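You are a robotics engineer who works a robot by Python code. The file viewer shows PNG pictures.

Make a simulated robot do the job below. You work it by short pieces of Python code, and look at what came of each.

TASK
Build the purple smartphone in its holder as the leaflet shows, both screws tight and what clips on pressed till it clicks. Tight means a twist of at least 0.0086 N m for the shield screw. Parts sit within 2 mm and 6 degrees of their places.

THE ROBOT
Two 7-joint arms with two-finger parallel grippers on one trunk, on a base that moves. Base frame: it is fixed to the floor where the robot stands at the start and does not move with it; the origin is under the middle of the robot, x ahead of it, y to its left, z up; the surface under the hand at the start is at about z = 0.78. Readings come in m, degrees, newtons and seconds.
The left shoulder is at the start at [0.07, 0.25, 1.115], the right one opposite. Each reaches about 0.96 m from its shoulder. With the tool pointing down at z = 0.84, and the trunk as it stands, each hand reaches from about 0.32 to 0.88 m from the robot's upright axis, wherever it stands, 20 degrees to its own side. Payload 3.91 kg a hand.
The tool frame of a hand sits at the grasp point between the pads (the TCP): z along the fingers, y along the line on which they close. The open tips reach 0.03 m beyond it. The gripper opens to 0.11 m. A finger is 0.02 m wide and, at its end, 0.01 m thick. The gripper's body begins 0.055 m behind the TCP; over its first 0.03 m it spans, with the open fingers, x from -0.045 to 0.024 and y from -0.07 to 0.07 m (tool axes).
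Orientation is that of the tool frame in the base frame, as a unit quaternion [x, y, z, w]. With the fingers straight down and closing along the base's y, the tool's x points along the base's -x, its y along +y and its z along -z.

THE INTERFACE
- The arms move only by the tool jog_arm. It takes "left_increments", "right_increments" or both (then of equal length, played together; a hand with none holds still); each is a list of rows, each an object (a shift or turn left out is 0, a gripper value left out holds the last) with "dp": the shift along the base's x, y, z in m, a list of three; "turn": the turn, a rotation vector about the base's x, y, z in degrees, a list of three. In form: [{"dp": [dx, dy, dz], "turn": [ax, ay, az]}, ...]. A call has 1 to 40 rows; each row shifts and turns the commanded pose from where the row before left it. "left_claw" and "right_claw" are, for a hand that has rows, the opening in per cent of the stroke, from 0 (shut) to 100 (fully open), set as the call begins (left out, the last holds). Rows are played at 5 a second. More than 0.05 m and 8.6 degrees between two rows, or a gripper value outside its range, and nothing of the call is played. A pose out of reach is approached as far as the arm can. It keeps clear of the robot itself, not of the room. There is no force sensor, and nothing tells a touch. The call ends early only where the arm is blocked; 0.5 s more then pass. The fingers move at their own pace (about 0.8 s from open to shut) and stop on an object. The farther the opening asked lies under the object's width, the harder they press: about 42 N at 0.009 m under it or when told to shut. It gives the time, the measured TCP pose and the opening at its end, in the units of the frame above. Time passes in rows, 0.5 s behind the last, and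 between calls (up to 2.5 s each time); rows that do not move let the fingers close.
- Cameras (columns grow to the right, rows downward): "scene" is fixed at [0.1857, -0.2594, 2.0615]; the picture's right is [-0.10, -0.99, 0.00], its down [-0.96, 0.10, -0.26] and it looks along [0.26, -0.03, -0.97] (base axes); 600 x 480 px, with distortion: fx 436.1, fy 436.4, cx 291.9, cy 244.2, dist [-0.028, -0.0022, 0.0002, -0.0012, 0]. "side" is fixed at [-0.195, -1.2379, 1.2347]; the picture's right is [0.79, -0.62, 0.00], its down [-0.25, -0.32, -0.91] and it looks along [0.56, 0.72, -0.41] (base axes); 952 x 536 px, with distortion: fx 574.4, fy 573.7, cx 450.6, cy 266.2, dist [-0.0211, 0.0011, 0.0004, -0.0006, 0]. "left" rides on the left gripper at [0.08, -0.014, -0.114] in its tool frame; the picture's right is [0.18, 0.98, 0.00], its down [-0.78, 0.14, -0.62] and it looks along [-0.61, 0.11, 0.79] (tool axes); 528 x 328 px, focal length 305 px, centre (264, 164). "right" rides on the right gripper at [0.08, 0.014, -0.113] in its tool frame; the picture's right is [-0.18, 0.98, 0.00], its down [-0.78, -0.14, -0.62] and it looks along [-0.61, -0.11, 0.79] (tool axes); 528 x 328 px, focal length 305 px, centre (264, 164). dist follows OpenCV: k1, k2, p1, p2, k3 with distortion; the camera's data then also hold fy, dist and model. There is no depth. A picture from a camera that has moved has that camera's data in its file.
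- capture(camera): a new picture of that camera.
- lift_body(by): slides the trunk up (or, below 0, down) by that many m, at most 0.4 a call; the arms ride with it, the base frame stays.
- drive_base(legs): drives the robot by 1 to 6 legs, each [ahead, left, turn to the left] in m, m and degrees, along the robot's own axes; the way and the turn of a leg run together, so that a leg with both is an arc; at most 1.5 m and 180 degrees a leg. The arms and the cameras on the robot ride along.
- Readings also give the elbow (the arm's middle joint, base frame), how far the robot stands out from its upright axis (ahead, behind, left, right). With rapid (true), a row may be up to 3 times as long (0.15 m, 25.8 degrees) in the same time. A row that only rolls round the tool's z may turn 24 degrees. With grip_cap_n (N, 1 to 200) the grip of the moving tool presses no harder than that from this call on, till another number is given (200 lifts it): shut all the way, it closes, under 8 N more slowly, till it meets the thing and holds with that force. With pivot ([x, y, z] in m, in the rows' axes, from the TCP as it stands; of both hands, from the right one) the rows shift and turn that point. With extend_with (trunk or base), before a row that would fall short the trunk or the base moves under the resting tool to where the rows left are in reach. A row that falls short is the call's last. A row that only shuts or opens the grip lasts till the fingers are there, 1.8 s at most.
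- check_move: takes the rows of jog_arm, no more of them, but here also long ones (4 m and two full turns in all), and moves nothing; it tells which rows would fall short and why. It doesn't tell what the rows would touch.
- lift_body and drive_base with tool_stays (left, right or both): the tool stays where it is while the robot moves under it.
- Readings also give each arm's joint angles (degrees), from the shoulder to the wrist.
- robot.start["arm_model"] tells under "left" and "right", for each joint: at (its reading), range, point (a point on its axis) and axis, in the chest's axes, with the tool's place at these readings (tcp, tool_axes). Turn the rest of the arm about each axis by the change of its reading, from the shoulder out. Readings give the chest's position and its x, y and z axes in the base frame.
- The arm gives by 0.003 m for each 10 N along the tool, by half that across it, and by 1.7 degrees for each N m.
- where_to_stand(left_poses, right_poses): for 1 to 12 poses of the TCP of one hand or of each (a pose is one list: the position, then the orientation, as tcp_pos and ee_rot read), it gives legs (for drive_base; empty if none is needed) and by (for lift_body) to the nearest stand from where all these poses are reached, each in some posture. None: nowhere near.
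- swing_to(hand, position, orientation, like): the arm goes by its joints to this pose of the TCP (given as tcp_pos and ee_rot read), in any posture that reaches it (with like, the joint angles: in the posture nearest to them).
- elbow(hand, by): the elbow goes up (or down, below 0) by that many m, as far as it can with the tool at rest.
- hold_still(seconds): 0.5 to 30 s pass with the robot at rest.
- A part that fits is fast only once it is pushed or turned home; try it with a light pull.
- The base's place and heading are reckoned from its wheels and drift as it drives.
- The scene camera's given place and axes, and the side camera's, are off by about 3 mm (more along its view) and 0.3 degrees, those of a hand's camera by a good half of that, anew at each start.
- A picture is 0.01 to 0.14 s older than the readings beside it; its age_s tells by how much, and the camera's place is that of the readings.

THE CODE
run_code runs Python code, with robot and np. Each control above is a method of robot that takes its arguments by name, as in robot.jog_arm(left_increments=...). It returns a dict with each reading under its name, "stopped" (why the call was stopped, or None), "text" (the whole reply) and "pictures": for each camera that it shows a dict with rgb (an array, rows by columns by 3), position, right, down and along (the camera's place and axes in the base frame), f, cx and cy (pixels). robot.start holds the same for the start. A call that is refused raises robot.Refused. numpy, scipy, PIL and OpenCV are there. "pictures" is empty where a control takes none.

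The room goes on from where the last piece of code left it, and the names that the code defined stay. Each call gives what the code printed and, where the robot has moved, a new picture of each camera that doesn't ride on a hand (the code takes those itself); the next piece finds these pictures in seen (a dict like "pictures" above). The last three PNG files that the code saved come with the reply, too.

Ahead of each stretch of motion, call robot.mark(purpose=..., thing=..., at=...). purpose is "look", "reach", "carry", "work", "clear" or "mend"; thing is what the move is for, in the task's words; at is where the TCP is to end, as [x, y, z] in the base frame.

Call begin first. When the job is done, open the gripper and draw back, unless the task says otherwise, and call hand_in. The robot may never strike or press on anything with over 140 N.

Request:
begin()

```text
The code runs in /workdir/runs/start0.
clock: 0.0
left_tcp_pos: [0.6191, 0.2477, 1.1101]
left_ee_rot: [0.001, 1.0, 0.0, -0.001]
left_finger_gap: 0.1102
left_joint angles: [93.8, 40.1, -67.1, 89.3, 92.8, -115.3, 50.4]
left_elbow: [0.3856, 0.4933, 1.1424]
right_tcp_pos: [0.456, -0.2982, 1.0623]
right_ee_rot: [0.0, 1.0, 0.001, -0.001]
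right_finger_gap: 0.1101
right_joint angles: [81.2, 59.9, -55.2, 122.0, -79.0, 115.2, -116.9]
right_elbow: [0.2853, -0.5881, 1.0933]
trunk travel left (down, up): [-0.55, 0.39]
robot x, y, heading: [-0.0026, -0.0034, -0.0]
stands out: [0.677, 0.29, 0.578, 0.671]
chest position: [0.0046, -0.0005, 1.1149]
chest axes: [[1.0, 0.0, -0.0038], [0.0, 1.0, 0.0003], [0.0038, -0.0003, 1.0]]
at 0 s; pictures: scene, side
```

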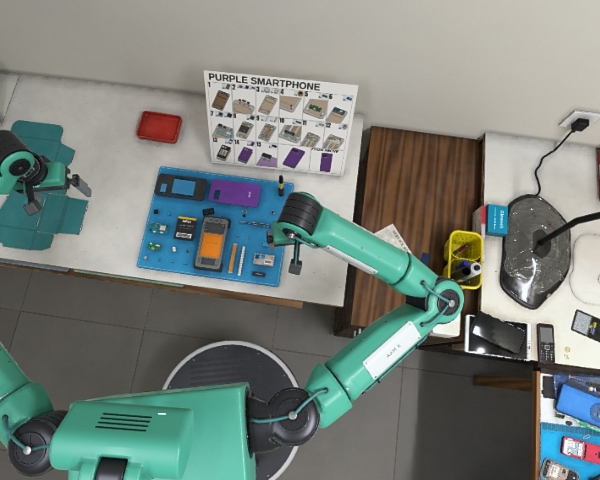

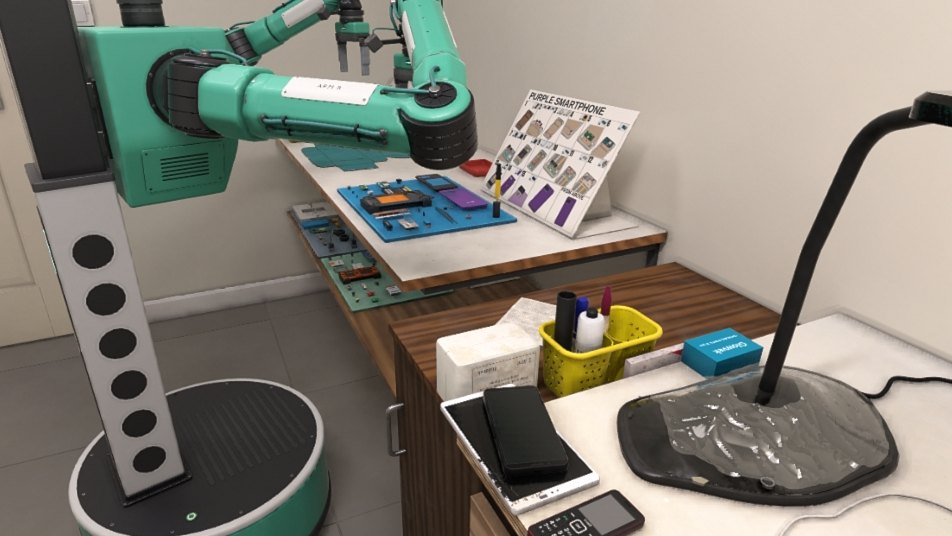

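```python
import numpy as np, cv2, json
from PIL import Image
print(robot.start.keys())
print(json.dumps(robot.start['arm_model'],default=str)[:3000])
P={}
for c in ['scene','side','left','right']:
    r=robot.capture(camera=c)
    P[c]=r['pictures'][c]
    print(c,{k:v for k,v in P[c].items() if k!='rgb'})
def save(a,name,box=None,s=1):
    im=Image.fromarray(a)
    if box: im=im.crop(box)
    if s!=1: im=im.resize((int(im.width*s),int(im.height*s)),Image.LANCZOS)
    im.save(name)
save(P['scene']['rgb'],'a.png',(120,60,380,300),4)
save(P['left']['rgb'],'l.png',None,2)
save(P['right']['rgb'],'r.png',None,2)
```

```text
dict_keys(['stopped', 'text', 'clock', 'left_tcp_pos', 'left_ee_rot', 'left_finger_gap', 'left_joint angles', 'left_elbow', 'right_tcp_pos', 'right_ee_rot', 'right_finger_gap', 'right_joint angles', 'right_elbow', 'trunk travel left (down, up)', 'robot x, y, heading', 'stands out', 'chest position', 'chest axes', 'pictures', 'arm_model'])
{"left": {"at": [93.8, 40.09, -67.09, 89.31, 92.76, -115.27, 50.42], "range": [[-66.0, 170.0], [-23.0, 147.0], [-147.0, 147.0], [2.0, 144.0], [-164.0, 164.0], [-115.0, 115.0], [-172.0, 172.0]], "point": [[0.0657, 0.1748, 0.0005], [0.0657, 0.2504, 0.0005], [0.1573, 0.3277, 0.0069], [0.3823, 0.4939, 0.0305], [0.4653, 0.4244, 0.0824], [0.6096, 0.2491, 0.1908], [0.61, 0.2491, 0.1358]], "axis": [[0.0, -1.0, 0.0003], [-0.0701, 0.0003, 0.9975], [-0.7632, -0.644, -0.0534], [0.3147, -0.2982, -0.9012], [-0.5735, 0.6968, -0.4308], [-0.7706, -0.6373, -0.0049], [-0.0065, 0.0003, 1.0]], "slides": [false, false, false, false, false, false, false], "tcp": [0.6109, 0.2491, 0.0008], "tool_axes": [[-1.0, -0.0001, -0.0065], [-0.0001, 1.0, -0.0003], [0.0065, -0.0003, -1.0]]}, "right": {"at": [81.2, 59.92, -55.25, 121.95, -78.98, 115.17, -116.89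], "range": [[-66.0, 170.0], [-23.0, 147.0], [-147.0, 147.0], [2.0, 144.0], [-164.0, 164.0], [-115.0, 115.0], [-172.0, 172.0]], "point": [[0.0657, -0.174, 0.0006], [0.0657, -0.2496, 0.0007], [0.1252, -0.3535, -0.0083], [0.2797, -0.5875, -0.02], [0.3446, -0.5022, 0.0342], [0.4468, -0.2991, 0.1418], [0.4472, -0.2991, 0.0868]], "axis": [[0.0, -1.0, 0.0003], [-0.1492, -0.0003, -0.9888], [0.4956, -0.8654, -0.0745], [-0.3652, -0.2854, 0.8861], [0.4064, 0.8075, 0.4275], [-0.8919, 0.4522, -0.0063], [0.0068, -0.0006, -1.0]], "slides": [false, false, false, false, false, false, false], "tcp": [0.4481, -0.2992, -0.0482], "tool_axes": [[-1.0, 0.0, -0.0068], [0.0, 1.0, -0.0006], [0.0068, -0.0006, -1.0]]}}
scene {'position': array([ 0.1857, -0.2594,  2.0615]), 'right': array([-0.1036, -0.9946,  0.    ]), 'down': array([-0.9606,  0.1001, -0.2592]), 'along': array([ 0.2578, -0.0269, -0.9658]), 'f': 436.1, 'cx': 291.9, 'cy': 244.2, 'fy': 436.4, 'dist': array([-0.028 , -0.0022,  0.0002, -0.0012,  0.    ]), 'model': 'radial', 'age_s': 0.115}
side {'position': array([-0.195 , -1.2379,  1.2347]), 'right': array([ 0.7882, -0.6154,  0.    ]), 'down': array([-0.2499, -0.3201, -0.9138]), 'along': array([ 0.5624,  0.7203, -0.4061]), 'f': 574.4, 'cx': 450.6, 'cy': 266.2, 'fy': 573.7, 'dist': array([-0.0211,  0.0011,  0.0004, -0.0006,  0.    ]), 'model': 'radial', 'age_s': 0.099}
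left {'position': array([0.5398, 0.2331, 1.2251]), 'right': array([-0.179 ,  0.9839,  0.0013]), 'down': array([0.7762, 0.1404, 0.6147]), 'along': array([ 0.6046,  0.111 , -0.7887]), 'f': 305.4, 'cx': 264.0, 'cy': 164.0, 'age_s': 0.114}
right {'position': array([ 0.3778, -0.2842,  1.1769]), 'right': array([0.178 , 0.984 , 0.0013]), 'down': array([ 0.7768, -0.1413,  0.6137]), 'along': array([ 0.6041, -0.1082, -0.7896]), 'f': 305.4, 'cx': 264.0, 'cy': 164.0, 'age_s': 0.102}
at 0 s; pictures: a.png, l.png, r.png
```

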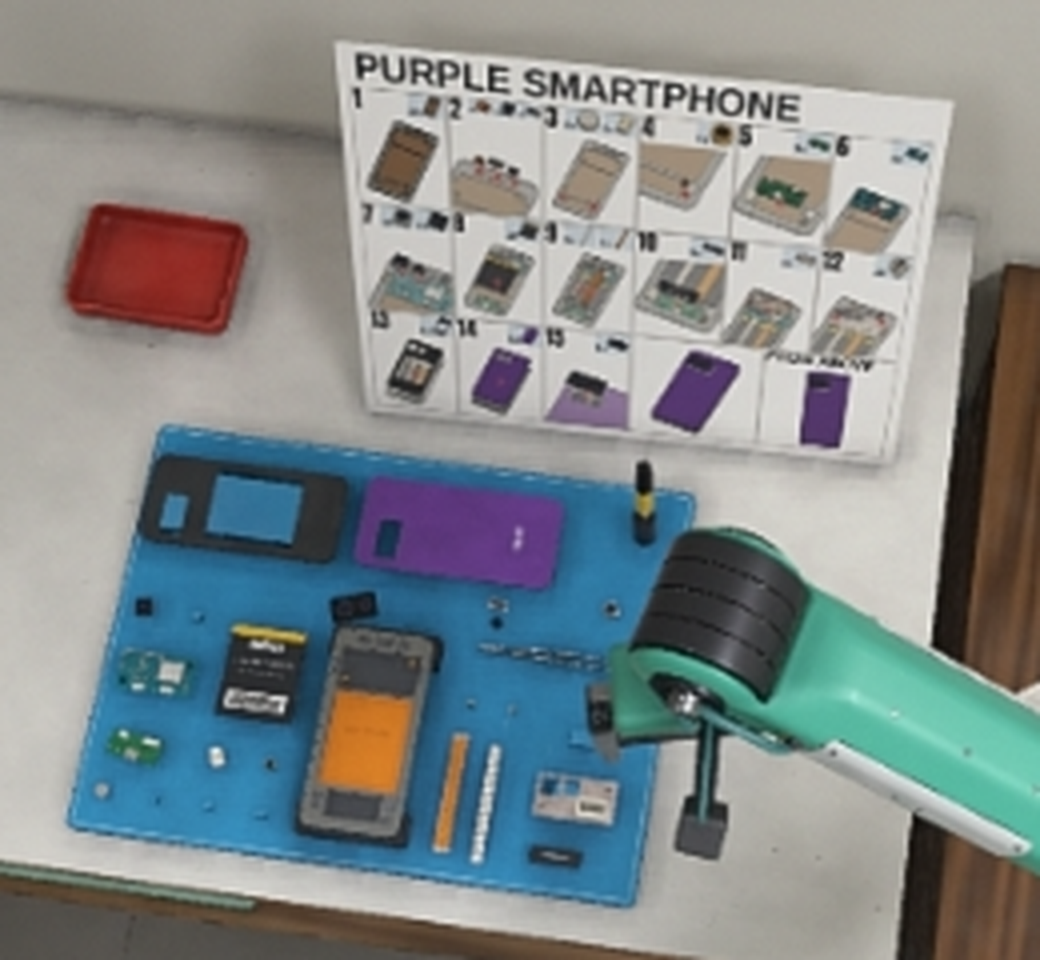

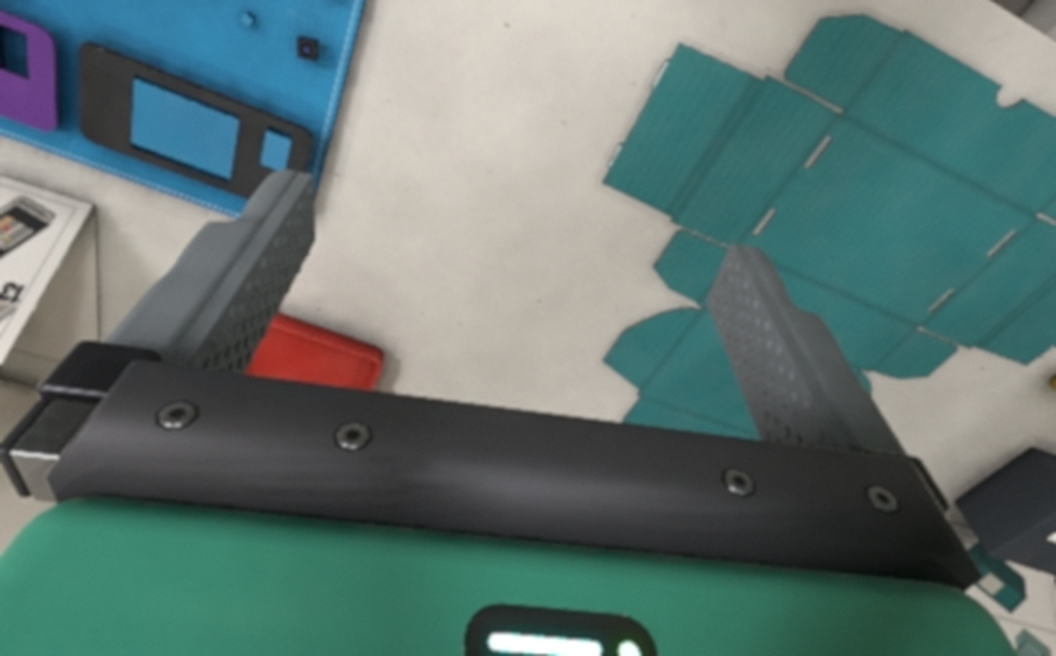

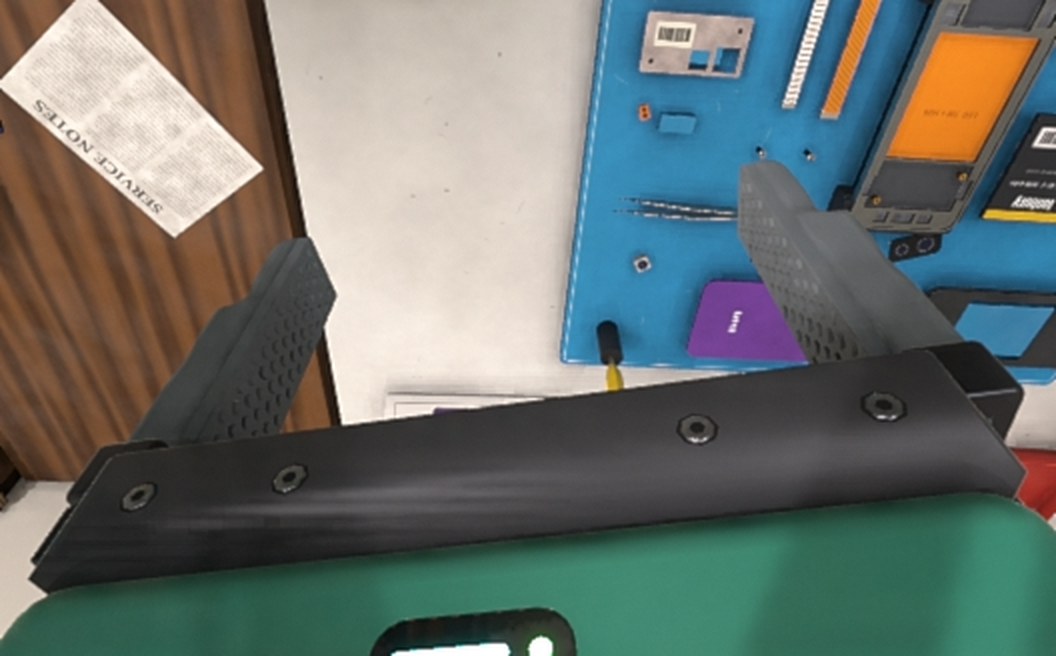

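```python
save(P['side']['rgb'],'a.png',(470,80,650,250),6)
save(P['side']['rgb'],'b.png',(320,150,540,260),6)
save(P['side']['rgb'],'c.png',(270,190,480,330),5)
```

```text
at 0 s; pictures: a.png, b.png, c.png
```

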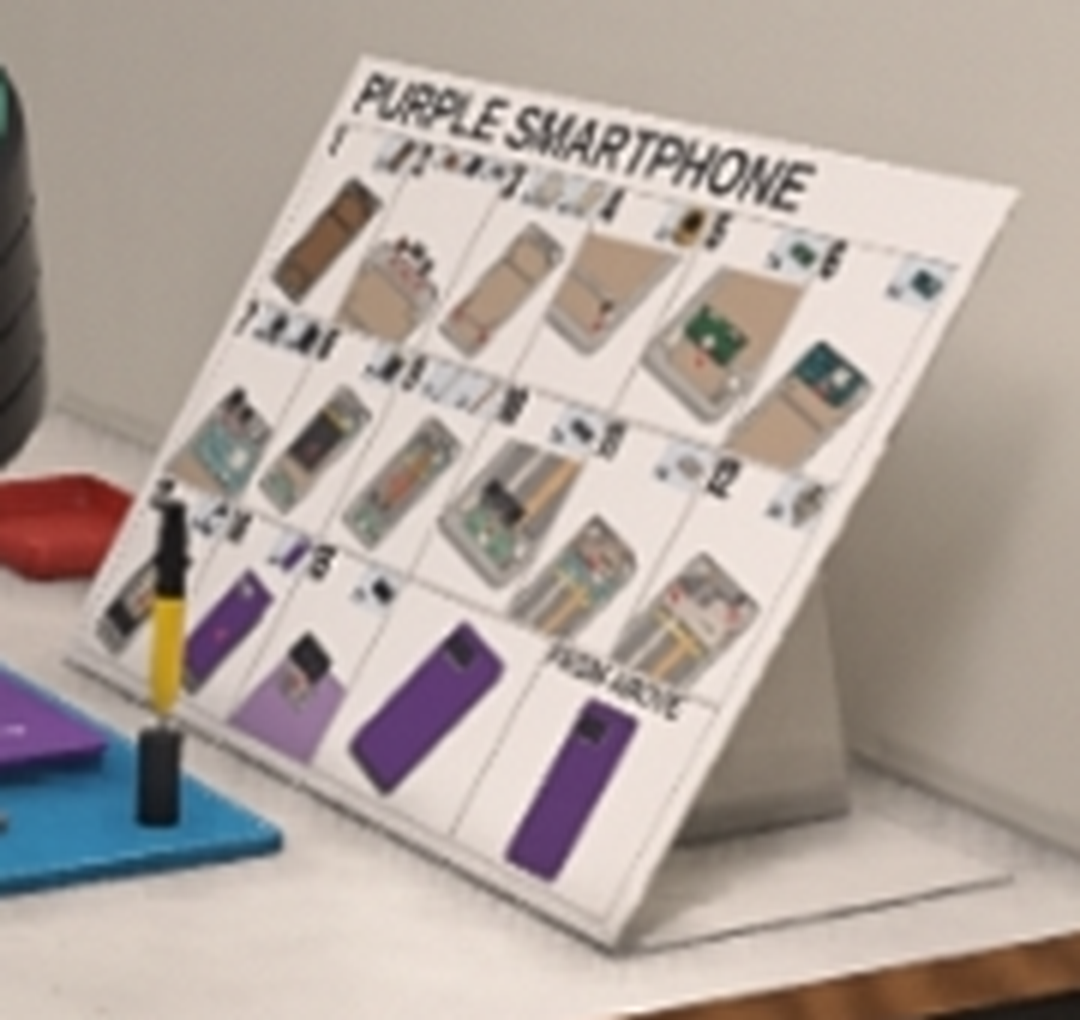

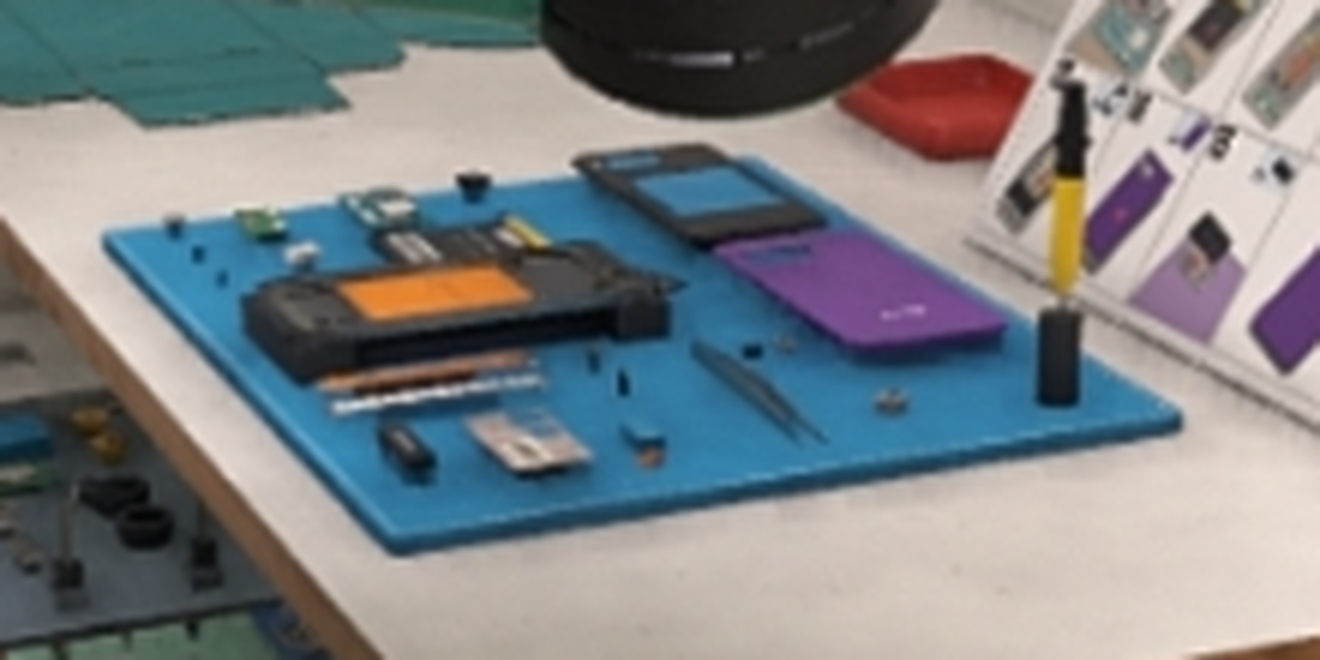

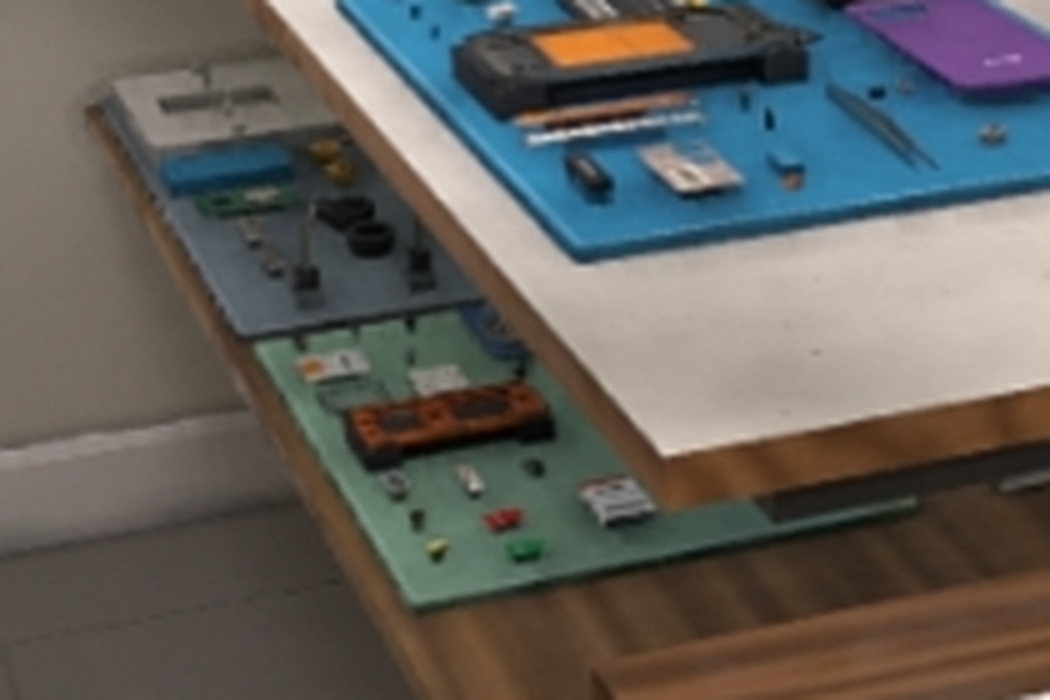

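```python
from scipy.spatial.transform import Rotation as Rot
def Kd(p):
    K=np.array([[p['f'],0,p['cx']],[0,p.get('fy',p['f']),p['cy']],[0,0,1.]])
    d=np.array(p.get('dist',np.zeros(5)),float)
    return K,d
def camR(p):
    R=np.array([p['right'],p['down'],p['along']],float).T
    u,_,vt=np.linalg.svd(R); return u@vt
def ray(p,uv):
    K,d=Kd(p)
    n=cv2.undistortPoints(np.array([[uv]],float),K,d)[0,0]
    v=camR(p)@np.array([n[0],n[1],1.]); return np.array(p['position'],float),v/np.linalg.norm(v)
def onz(p,uv,z):
    o,v=ray(p,uv); return o+v*(z-o[2])/v[2]
def proj(p,X):
    K,d=Kd(p); X=np.atleast_2d(np.array(X,float))
    Xc=(X-np.array(p['position']))@camR(p)
    uv,_=cv2.projectPoints(Xc,np.zeros(3),np.zeros(3),K,d)
    return uv[:,0,:] if len(X)>1 else uv[0,0]
def tri(obs):
    A=np.zeros((3,3));b=np.zeros(3);rs=[]
    for p,uv in obs:
        o,v=ray(p,uv);M=np.eye(3)-np.outer(v,v);A+=M;b+=M@o;rs.append((o,M))
    X=np.linalg.solve(A,b)
    return X,[round(float(np.linalg.norm(M@(X-o)))*1000,2) for o,M in rs]
np.set_printoptions(precision=4,suppress=True,linewidth=160)
sc,sd=P['scene'],P['side']
for n,a,b in [('TL',(204,70.5),(530,89.3)),('TR',(358.5,85.3),(640,111.7)),('BR',(343,176),(573,238)),('BL',(211,163),(481,190)),
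  ('mat nearR',(278.5,286),(386,240.5)),('mat nearL',(136.8,266.5),(337,189)),('mat farR',(293.5,183),(517,219)),('driver top',(281,175.5),(498.5,163.5))]:
    print(n,*tri([(sc,a),(sd,b)]))
```

```text
TL [ 0.9677 -0.1001  1.0436] [1.16, 1.16]
TR [ 0.8788 -0.5118  1.0436] [0.51, 0.51]
BR [ 0.7341 -0.4804  0.7823] [1.07, 1.07]
BL [ 0.8257 -0.0656  0.7776] [1.94, 1.94]
mat nearR [ 0.4045 -0.2426  0.7826] [0.77, 0.77]
mat nearL [0.5068 0.175  0.7831] [0.48, 0.48]
mat farR [ 0.7231 -0.3198  0.7851] [1.39, 1.39]
driver top [ 0.6943 -0.2805  0.9155] [1.67, 1.67]
at 0 s; pictures: none, as the robot has not moved
```

```python
import pickle
r=robot.capture(camera='right'); print(r['text']); print(r.keys())
CAM={'right':np.array([0.08,0.014,-0.113]),'left':np.array([0.08,-0.014,-0.114])}
S=dict(robot.start)
CMD={h:[np.array(S[h+'_tcp_pos'],float),Rot.from_quat(S[h+'_ee_rot'])] for h in ['left','right']}
R0=Rot.from_quat([0,1,0,0])
def Rz(a): return Rot.from_euler('z',a,degrees=True)
def Rd(yaw=0,tilt=0,roll=0):
    # tool down; tilt>0 leans the fingers forward (away from the camera side)
    return Rz(yaw)*Rot.from_euler('y',-tilt,degrees=True)*Rot.from_euler('x',roll,degrees=True)*R0
def rows_to(p0,r0,p1,r1,step=0.04,ang=7.5,nmin=1):
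    dp=np.array(p1)-p0; rv=(r1*r0.inv()).as_rotvec(degrees=True)
    n=max(nmin,int(np.ceil(np.linalg.norm(dp)/step-1e-9)),int(np.ceil(np.linalg.norm(rv)/ang-1e-9)))
    return [{'dp':(dp/n).tolist(),'turn':(rv/n).tolist()} for _ in range(n)]
TL,TR,BR,BL=np.array([0.9677,-0.1001,1.0436]),np.array([0.8788,-0.5118,1.0436]),np.array([0.7341,-0.4804,0.78]),np.array([0.8245,-0.067,0.78])
eu=(TR-TL)/np.linalg.norm(TR-TL); ev=((BL+BR)-(TL+TR))/2; print(np.linalg.norm(TR-TL),np.linalg.norm(ev)); ev-=eu*(ev@eu); ev/=np.linalg.norm(ev); en=np.cross(ev,eu); print(eu,ev,en)
def leafpose(u,v,d,tilt,off=22):
    # camera d from leaflet point (u,v); the point is seen 'off' degrees from the tool's z
    R=Rd(-12.2,tilt)
    X=TL+eu*u+ev*v
    dirn=R.apply([-np.sin(np.radians(off)),-0.08,np.cos(np.radians(off))]); dirn/=np.linalg.norm(dirn)
    c=X-dirn*d
    p=c-R.apply(CAM['right'])
    tips=[p+R.apply([sx,sy,0.03]) for sx in(-.01,.01) for sy in (-.065,.065)]
    print('tcp',p,'cam',c,'tip clearance',min((t-TL)@en for t in tips).round(3))
    return p,R
p,R=leafpose(0.21,0.12,0.26,30)
print(robot.check_move(right_increments=rows_to(*CMD['right'],p,R))['text'])
```

```text
taken
dict_keys(['stopped', 'text', 'taken', 'pictures'])
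0.4211889124846475 0.30207056294846085
[-0.2111 -0.9775  0.    ] [-0.4773  0.1031 -0.8727] [-0.853   0.1842  0.4883]
tcp [ 0.7908 -0.2698  1.0406] cam [ 0.6709 -0.2296  1.0984] tip clearance 0.087
every row is in reach
at 0 s; pictures: scene, side
```

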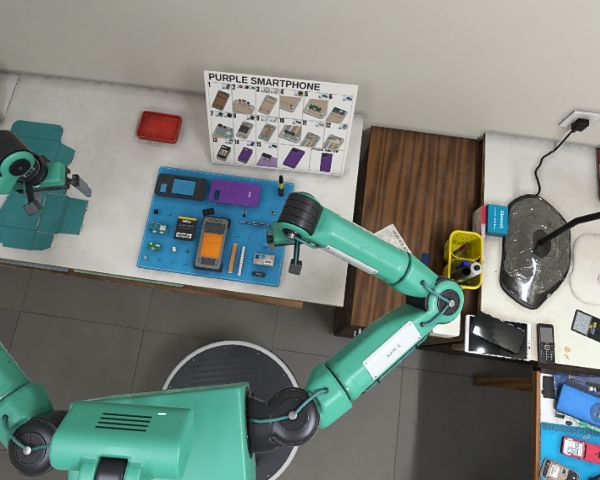

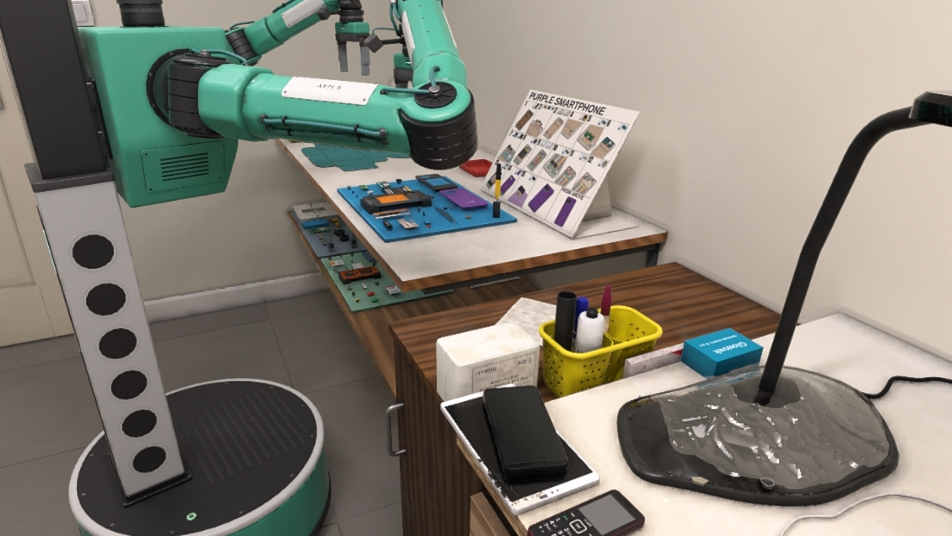

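```python
LOG=[]
def upd(r):
    for k,v in r.items():
        if k not in('pictures',): S[k]=v
def meas(h): return np.array(S[h+'_tcp_pos'],float),Rot.from_quat(S[h+'_ee_rot'])
def play(h,rows,claw=None,quiet=False,**kw):
    a={h+'_increments':rows}
    if claw is not None: a[h+'_claw']=float(claw)
    r=robot.jog_arm(**a,**kw); upd(r)
    for row in rows:
        CMD[h][0]=CMD[h][0]+np.array(row.get('dp',[0,0,0])); CMD[h][1]=Rot.from_rotvec(row.get('turn',[0,0,0]),degrees=True)*CMD[h][1]
    p,R=meas(h)
    LOG.append((h,CMD[h][0].copy(),CMD[h][1],p,R,S[h+'_finger_gap'],S['clock']))
    if not quiet or r['stopped']: print(h,'t',S['clock'],'pos',p,'err mm',((p-CMD[h][0])*1000).round(1),'rot err',(R*CMD[h][1].inv()).as_rotvec(degrees=True).round(2),'gap',S[h+'_finger_gap'],'stopped',r['stopped'])
    return r
def go(h,wps,claw=None,step=0.04,ang=7.5,quiet=False,**kw):
    p0,r0=CMD[h]; rows=[]
    for w in wps:
        p1=np.array(w[0],float); r1=w[1] if len(w)>1 and w[1] is not None else r0
        rows+=rows_to(p0,r0,p1,r1,w[2] if len(w)>2 else step,ang); p0,r0=p1,r1
    return play(h,rows,claw,quiet,**kw)
PIC={}
def snap(h,name):
    p=robot.capture(camera=h)['pictures'][h]; p=dict(p)
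    if h in CMD:
        p['tcp'],p['R']=meas(h); p['cmd']=(CMD[h][0].copy(),CMD[h][1]); p['gap']=S[h+'_finger_gap']; p['hand']=h
    PIC[name]=p
    pickle.dump(p,open(name+'.pkl','wb'))
    return p
def rect(p,O,ex,ey,w,h,res):
    # picture of the plane O+ex*u+ey*v, res m per px
    us=np.arange(int(w/res))*res; vs=np.arange(int(h/res))*res
    U,V=np.meshgrid(us,vs); X=np.array(O)+U[...,None]*np.array(ex)+V[...,None]*np.array(ey)
    Xc=(X-np.array(p['position']))@camR(p); x=Xc[...,0]/Xc[...,2]; y=Xc[...,1]/Xc[...,2]
    K,d=Kd(p); r2=x*x+y*y; k=1+d[0]*r2+d[1]*r2*r2
    xd=x*k+2*d[2]*x*y+d[3]*(r2+2*x*x); yd=y*k+d[2]*(r2+2*y*y)+2*d[3]*x*y
    return cv2.remap(p['rgb'],(K[0,0]*xd+K[0,2]).astype('f4'),(K[1,1]*yd+K[1,2]).astype('f4'),cv2.INTER_LANCZOS4)
p,R=leafpose(0.11,0.082,0.195,35,22)
robot.mark(purpose='look',thing='leaflet',at=p.tolist())
r=go('right',[(p,R)],claw=10)
print(r['text'])
q=snap('right','L1'); print({k:v for k,v in q.items() if k!='rgb'})
save(q['rgb'][::-1,::-1].copy(),'a.png',None,3)
save(rect(q,TL,eu,ev,0.28,0.14,0.00018),'b.png')
```

```text
tcp [ 0.8737 -0.1907  1.0312] cam [ 0.7493 -0.1495  1.0779] tip clearance 0.026
right t 3.5 pos [ 0.8731 -0.1913  1.0321] err mm [-0.6 -0.6  0.9] rot err [-0.26 -0.2  -0.03] gap 0.0114 stopped None
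clock: 3.5
left_tcp_pos: [0.6191, 0.2491, 1.1106]
left_ee_rot: [0.001, 1.0, 0.0, -0.001]
left_finger_gap: 0.1102
left_joint angles: [93.7, 39.9, -66.6, 89.3, 92.7, -115.8, 50.6]
left_elbow: [0.3881, 0.4916, 1.1437]
right_tcp_pos: [0.8731, -0.1913, 1.0321]
right_ee_rot: [0.101, 0.948, -0.034, 0.301]
right_finger_gap: 0.0114
right_joint angles: [92.8, 19.7, -82.0, 55.6, -119.5, 75.2, -130.5]
right_elbow: [0.4519, -0.3665, 1.134]
right joints allow a turn about the tool's z of: [320.0, -40.0]
trunk travel left (down, up): [-0.55, 0.39]
robot x, y, heading: [-0.0026, -0.0034, -0.0]
stands out: [0.901, 0.29, 0.578, 0.444]
chest position: [0.006, 0.0007, 1.112]
chest axes: [[1.0, 0.0001, -0.0048], [-0.0001, 1.0, -0.0005], [0.0048, 0.0005, 1.0]]
{'position': array([ 0.7506, -0.1497,  1.0797]), 'right': array([0.351 , 0.931 , 0.1001]), 'down': array([ 0.2438, -0.1941,  0.9503]), 'along': array([ 0.9042, -0.3091, -0.295 ]), 'f': 305.4, 'cx': 264.0, 'cy': 164.0, 'age_s': 0.119, 'tcp': array([ 0.8731, -0.1913,  1.0321]), 'R': Rotation.from_matrix(array([[-0.7985,  0.2118,  0.5635],
                            [ 0.1709,  0.9773, -0.1252],
                            [-0.5772, -0.0037, -0.8166]])), 'cmd': (array([ 0.8737, -0.1907,  1.0312]), Rotation.from_matrix(array([[-0.8007,  0.2113,  0.5606],
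                            [ 0.1731,  0.9774, -0.1212],
                            [-0.5736, -0.    , -0.8192]]))), 'gap': 0.0114, 'hand': 'right'}
at 3 s; pictures: scene, side, a.png, b.png
```

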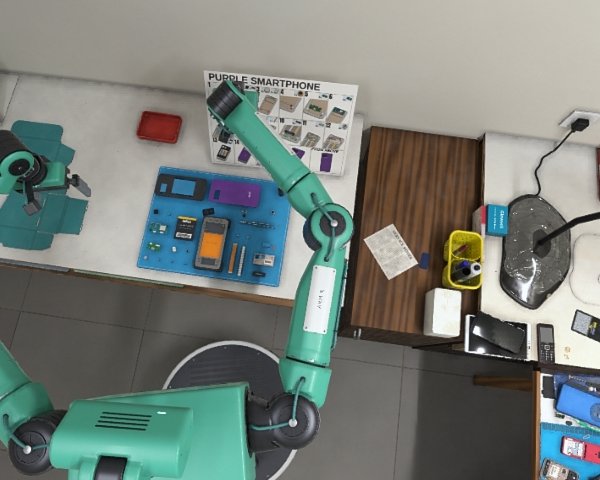

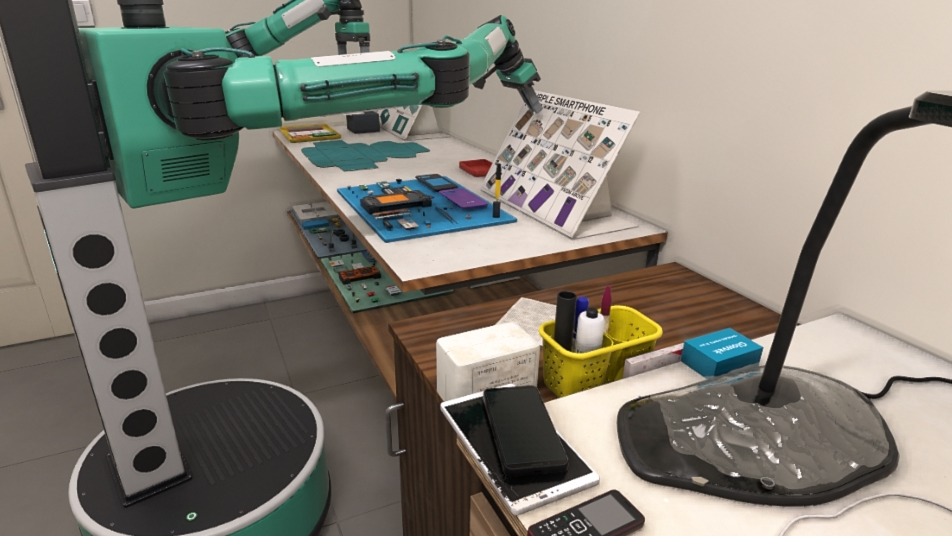

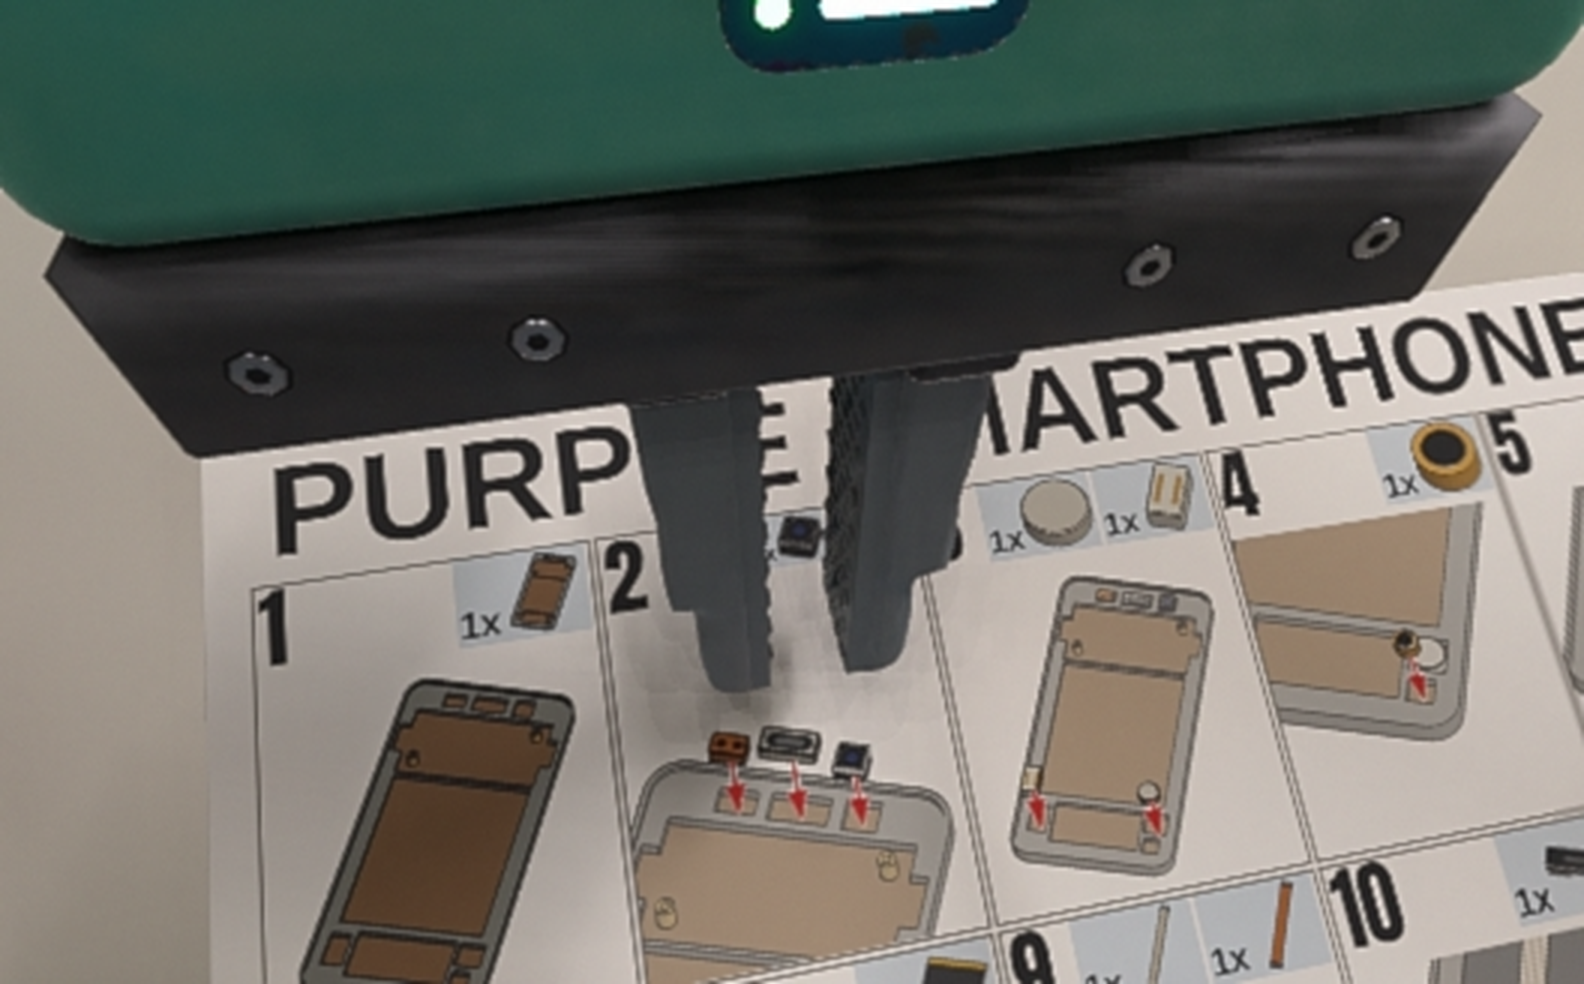

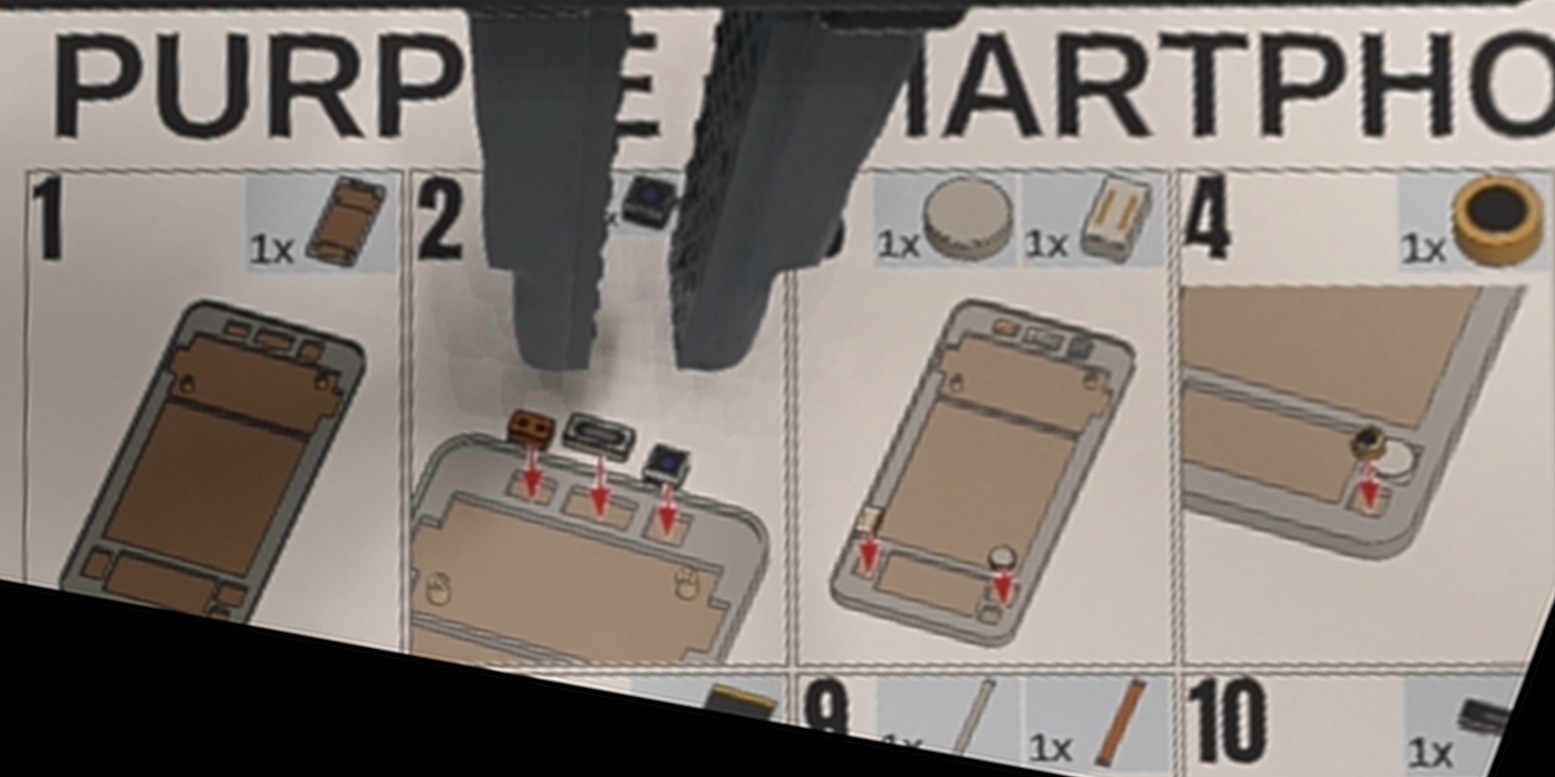

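```python
outs=[]
for name,(u,v,d,t) in [('L2',(0.29,0.088,0.195,33)),('L3',(0.33,0.18,0.195,25)),('L4',(0.135,0.18,0.195,25))]:
    p,R=leafpose(u,v,d,t,22)
    robot.mark(purpose='look',thing='leaflet',at=p.tolist())
    go('right',[(p,R)])
    q=snap('right',name)
save(rect(PIC['L2'],TL+eu*0.13+ev*0.02,eu,ev,0.295,0.12,0.00018),'a.png')
save(rect(PIC['L3'],TL+eu*0.15+ev*0.1,eu,ev,0.275,0.13,0.00018),'b.png')
save(rect(PIC['L4'],TL+ev*0.1,eu,ev,0.28,0.13,0.00018),'c.png')
for n in ['L1','L2','L3','L4']:
    q=PIC[n]; print(n,(q['R'].inv().apply(q['position']-q['tcp'])*1000).round(1),(q['cmd'][1].inv().apply(q['position']-q['cmd'][0])*1000).round(1),(q['R'].inv()*Rot.from_matrix(camR(q))).as_rotvec(degrees=True),(q['cmd'][1].inv()*Rot.from_matrix(camR(q))).as_rotvec(degrees=True))
```

```text
tcp [ 0.8349 -0.3665  1.0271] cam [ 0.7121 -0.3256  1.0783] tip clearance 0.025
right t 5.7 pos [ 0.8342 -0.3682  1.031 ] err mm [-0.7 -1.7  3.9] rot err [-0.08  0.04 -0.04] gap 0.0114 stopped None
tcp [ 0.791  -0.398   0.9505] cam [ 0.6765 -0.3589  1.0191] tip clearance 0.02
right t 6.8 pos [ 0.7915 -0.3997  0.9524] err mm [ 0.5 -1.7  1.9] rot err [-0.4  -0.4   0.01] gap 0.0114 stopped None
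tcp [ 0.8322 -0.2074  0.9505] cam [ 0.7176 -0.1683  1.0191] tip clearance 0.02
right t 8.2 pos [ 0.8298 -0.2066  0.9528] err mm [-2.4  0.8  2.3] rot err [-0.36 -0.29 -0.1 ] gap 0.0114 stopped None
L1 [  77.5   14.5 -113.1] [  77.9   14.1 -113.7] [-27.5993 -33.0176  96.2236] [-27.7027 -33.324   96.0245]
L2 [  80.6   14.7 -111.6] [  78.7   13.1 -115. ] [-27.7126 -33.2044  96.0814] [-27.6238 -33.265   96.0384]
L3 [  79.8   14.4 -113.9] [  79.3   13.2 -114.5] [-27.6214 -32.9773  96.2299] [-27.8673 -33.5027  95.9259]
L4 [  77.6   14.5 -112.5] [  79.6   15.3 -115. ] [-27.5009 -32.9897  96.0853] [-27.598  -33.4975  95.8898]
at 8 s; pictures: scene, side, a.png, b.png, c.png
```

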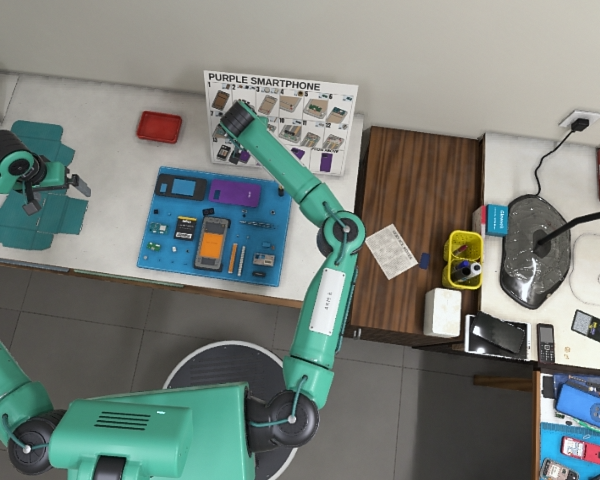

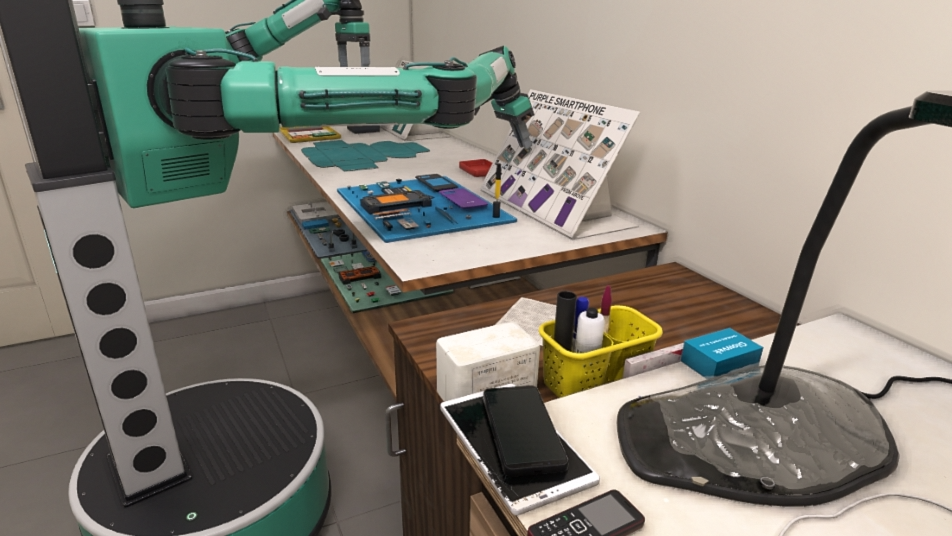

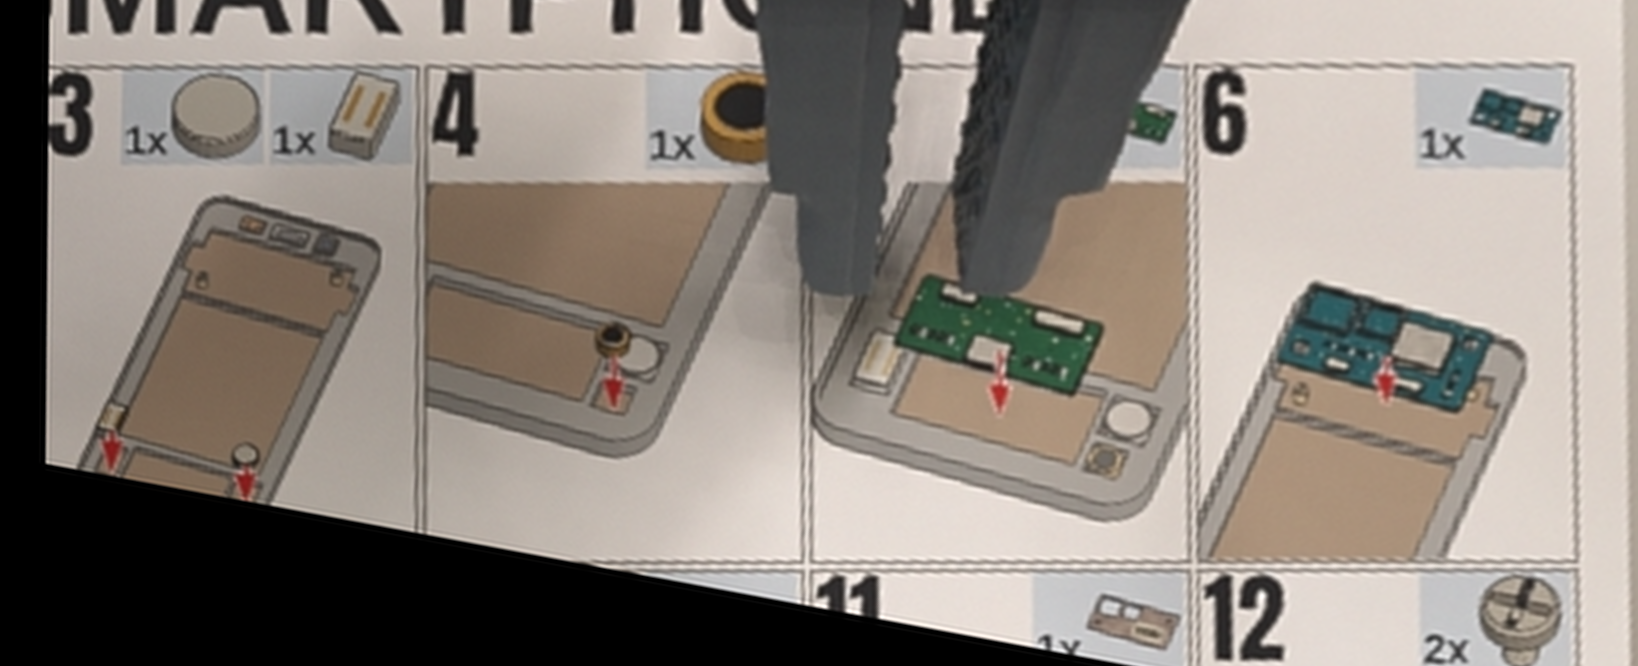

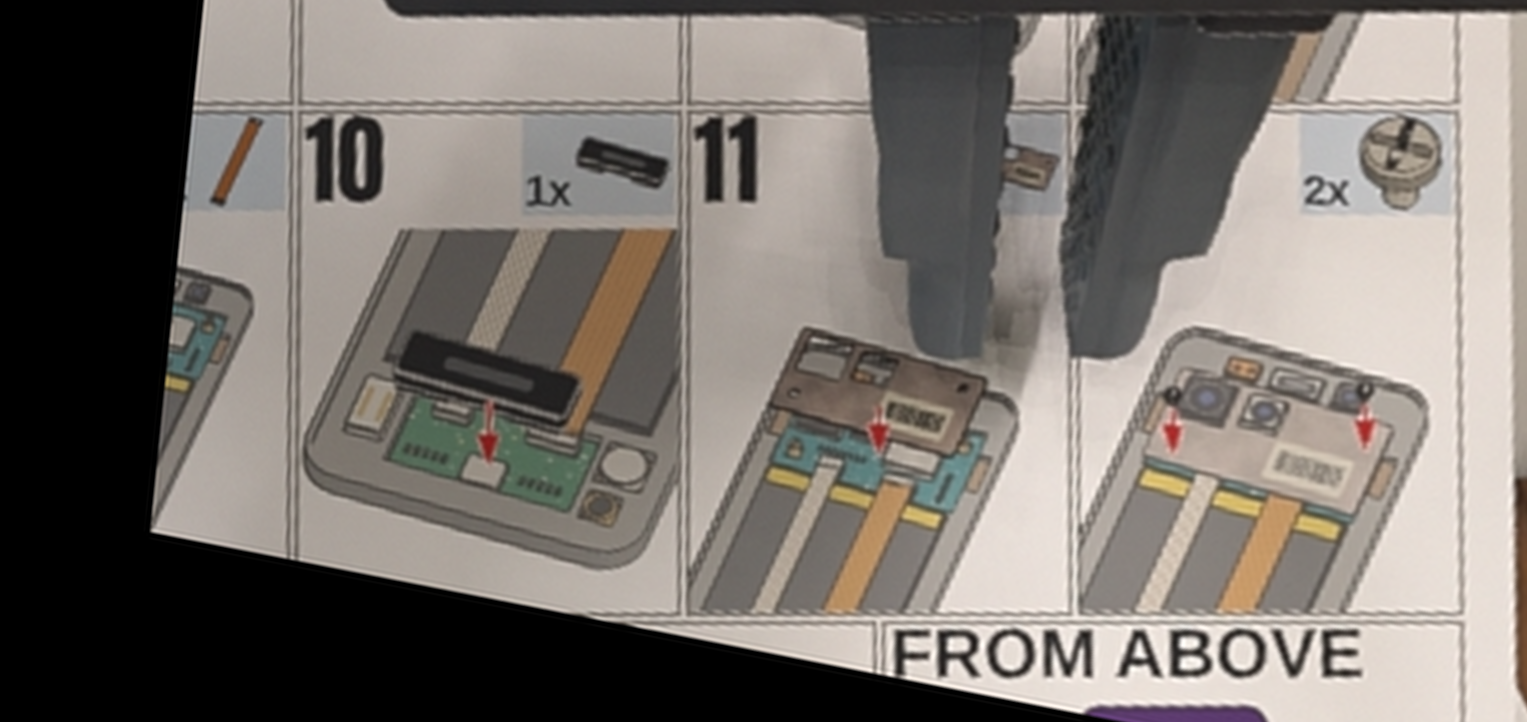

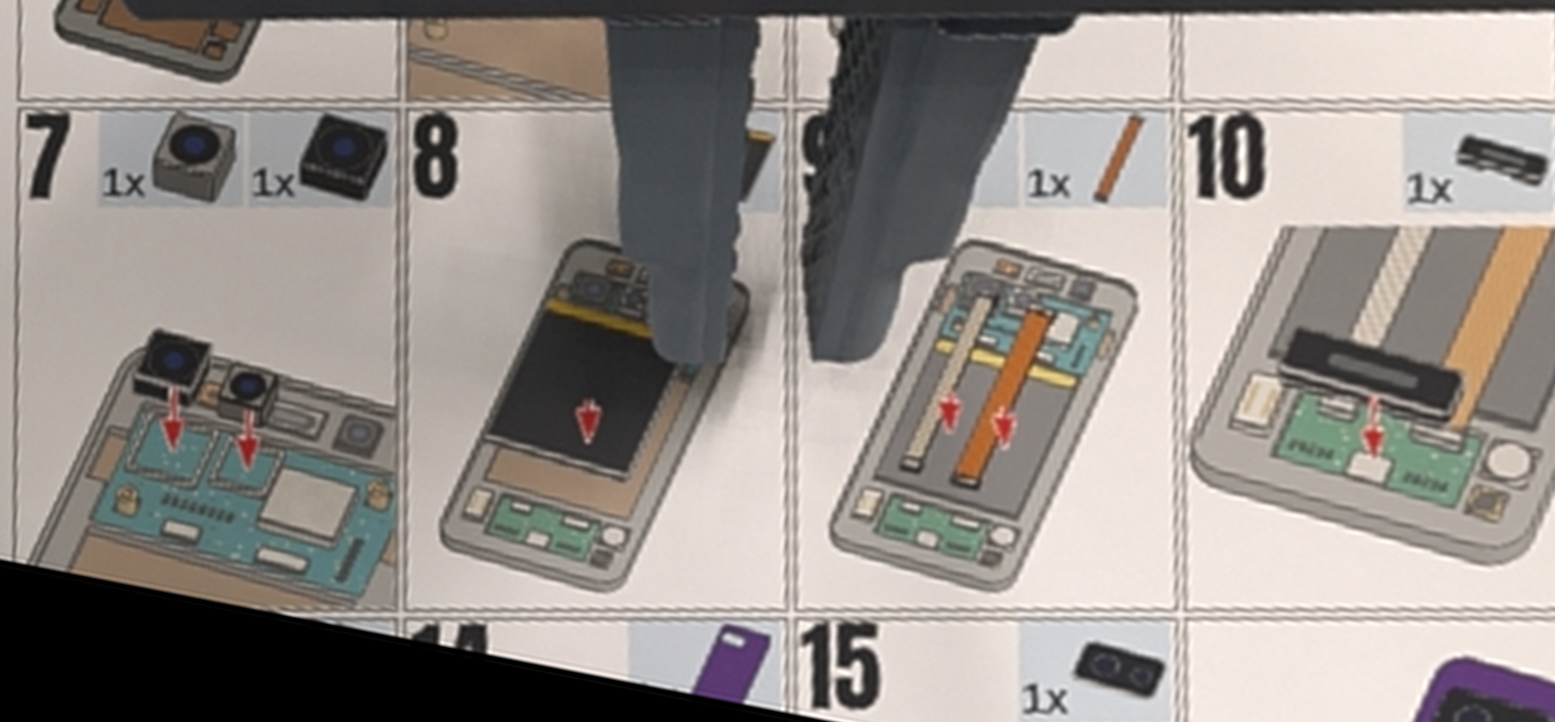

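```python
p,R=leafpose(0.14,0.265,0.20,8,21)
robot.mark(purpose='look',thing='leaflet',at=p.tolist())
go('right',[(p,R)])
q=snap('right','L5')
save(rect(q,TL+ev*0.19,eu,ev,0.34,0.12,0.0002),'a.png')
save(q['rgb'][::-1,::-1].copy(),'b.png',None,3)
```

```text
tcp [ 0.8104 -0.2074  0.8859] cam [ 0.7206 -0.1736  0.9867] tip clearance 0.011
right t 9.3 pos [ 0.8087 -0.2069  0.8881] err mm [-1.7  0.5  2.2] rot err [-0.2  -0.17 -0.01] gap 0.0114 stopped None
at 9 s; pictures: scene, side, a.png, b.png
```

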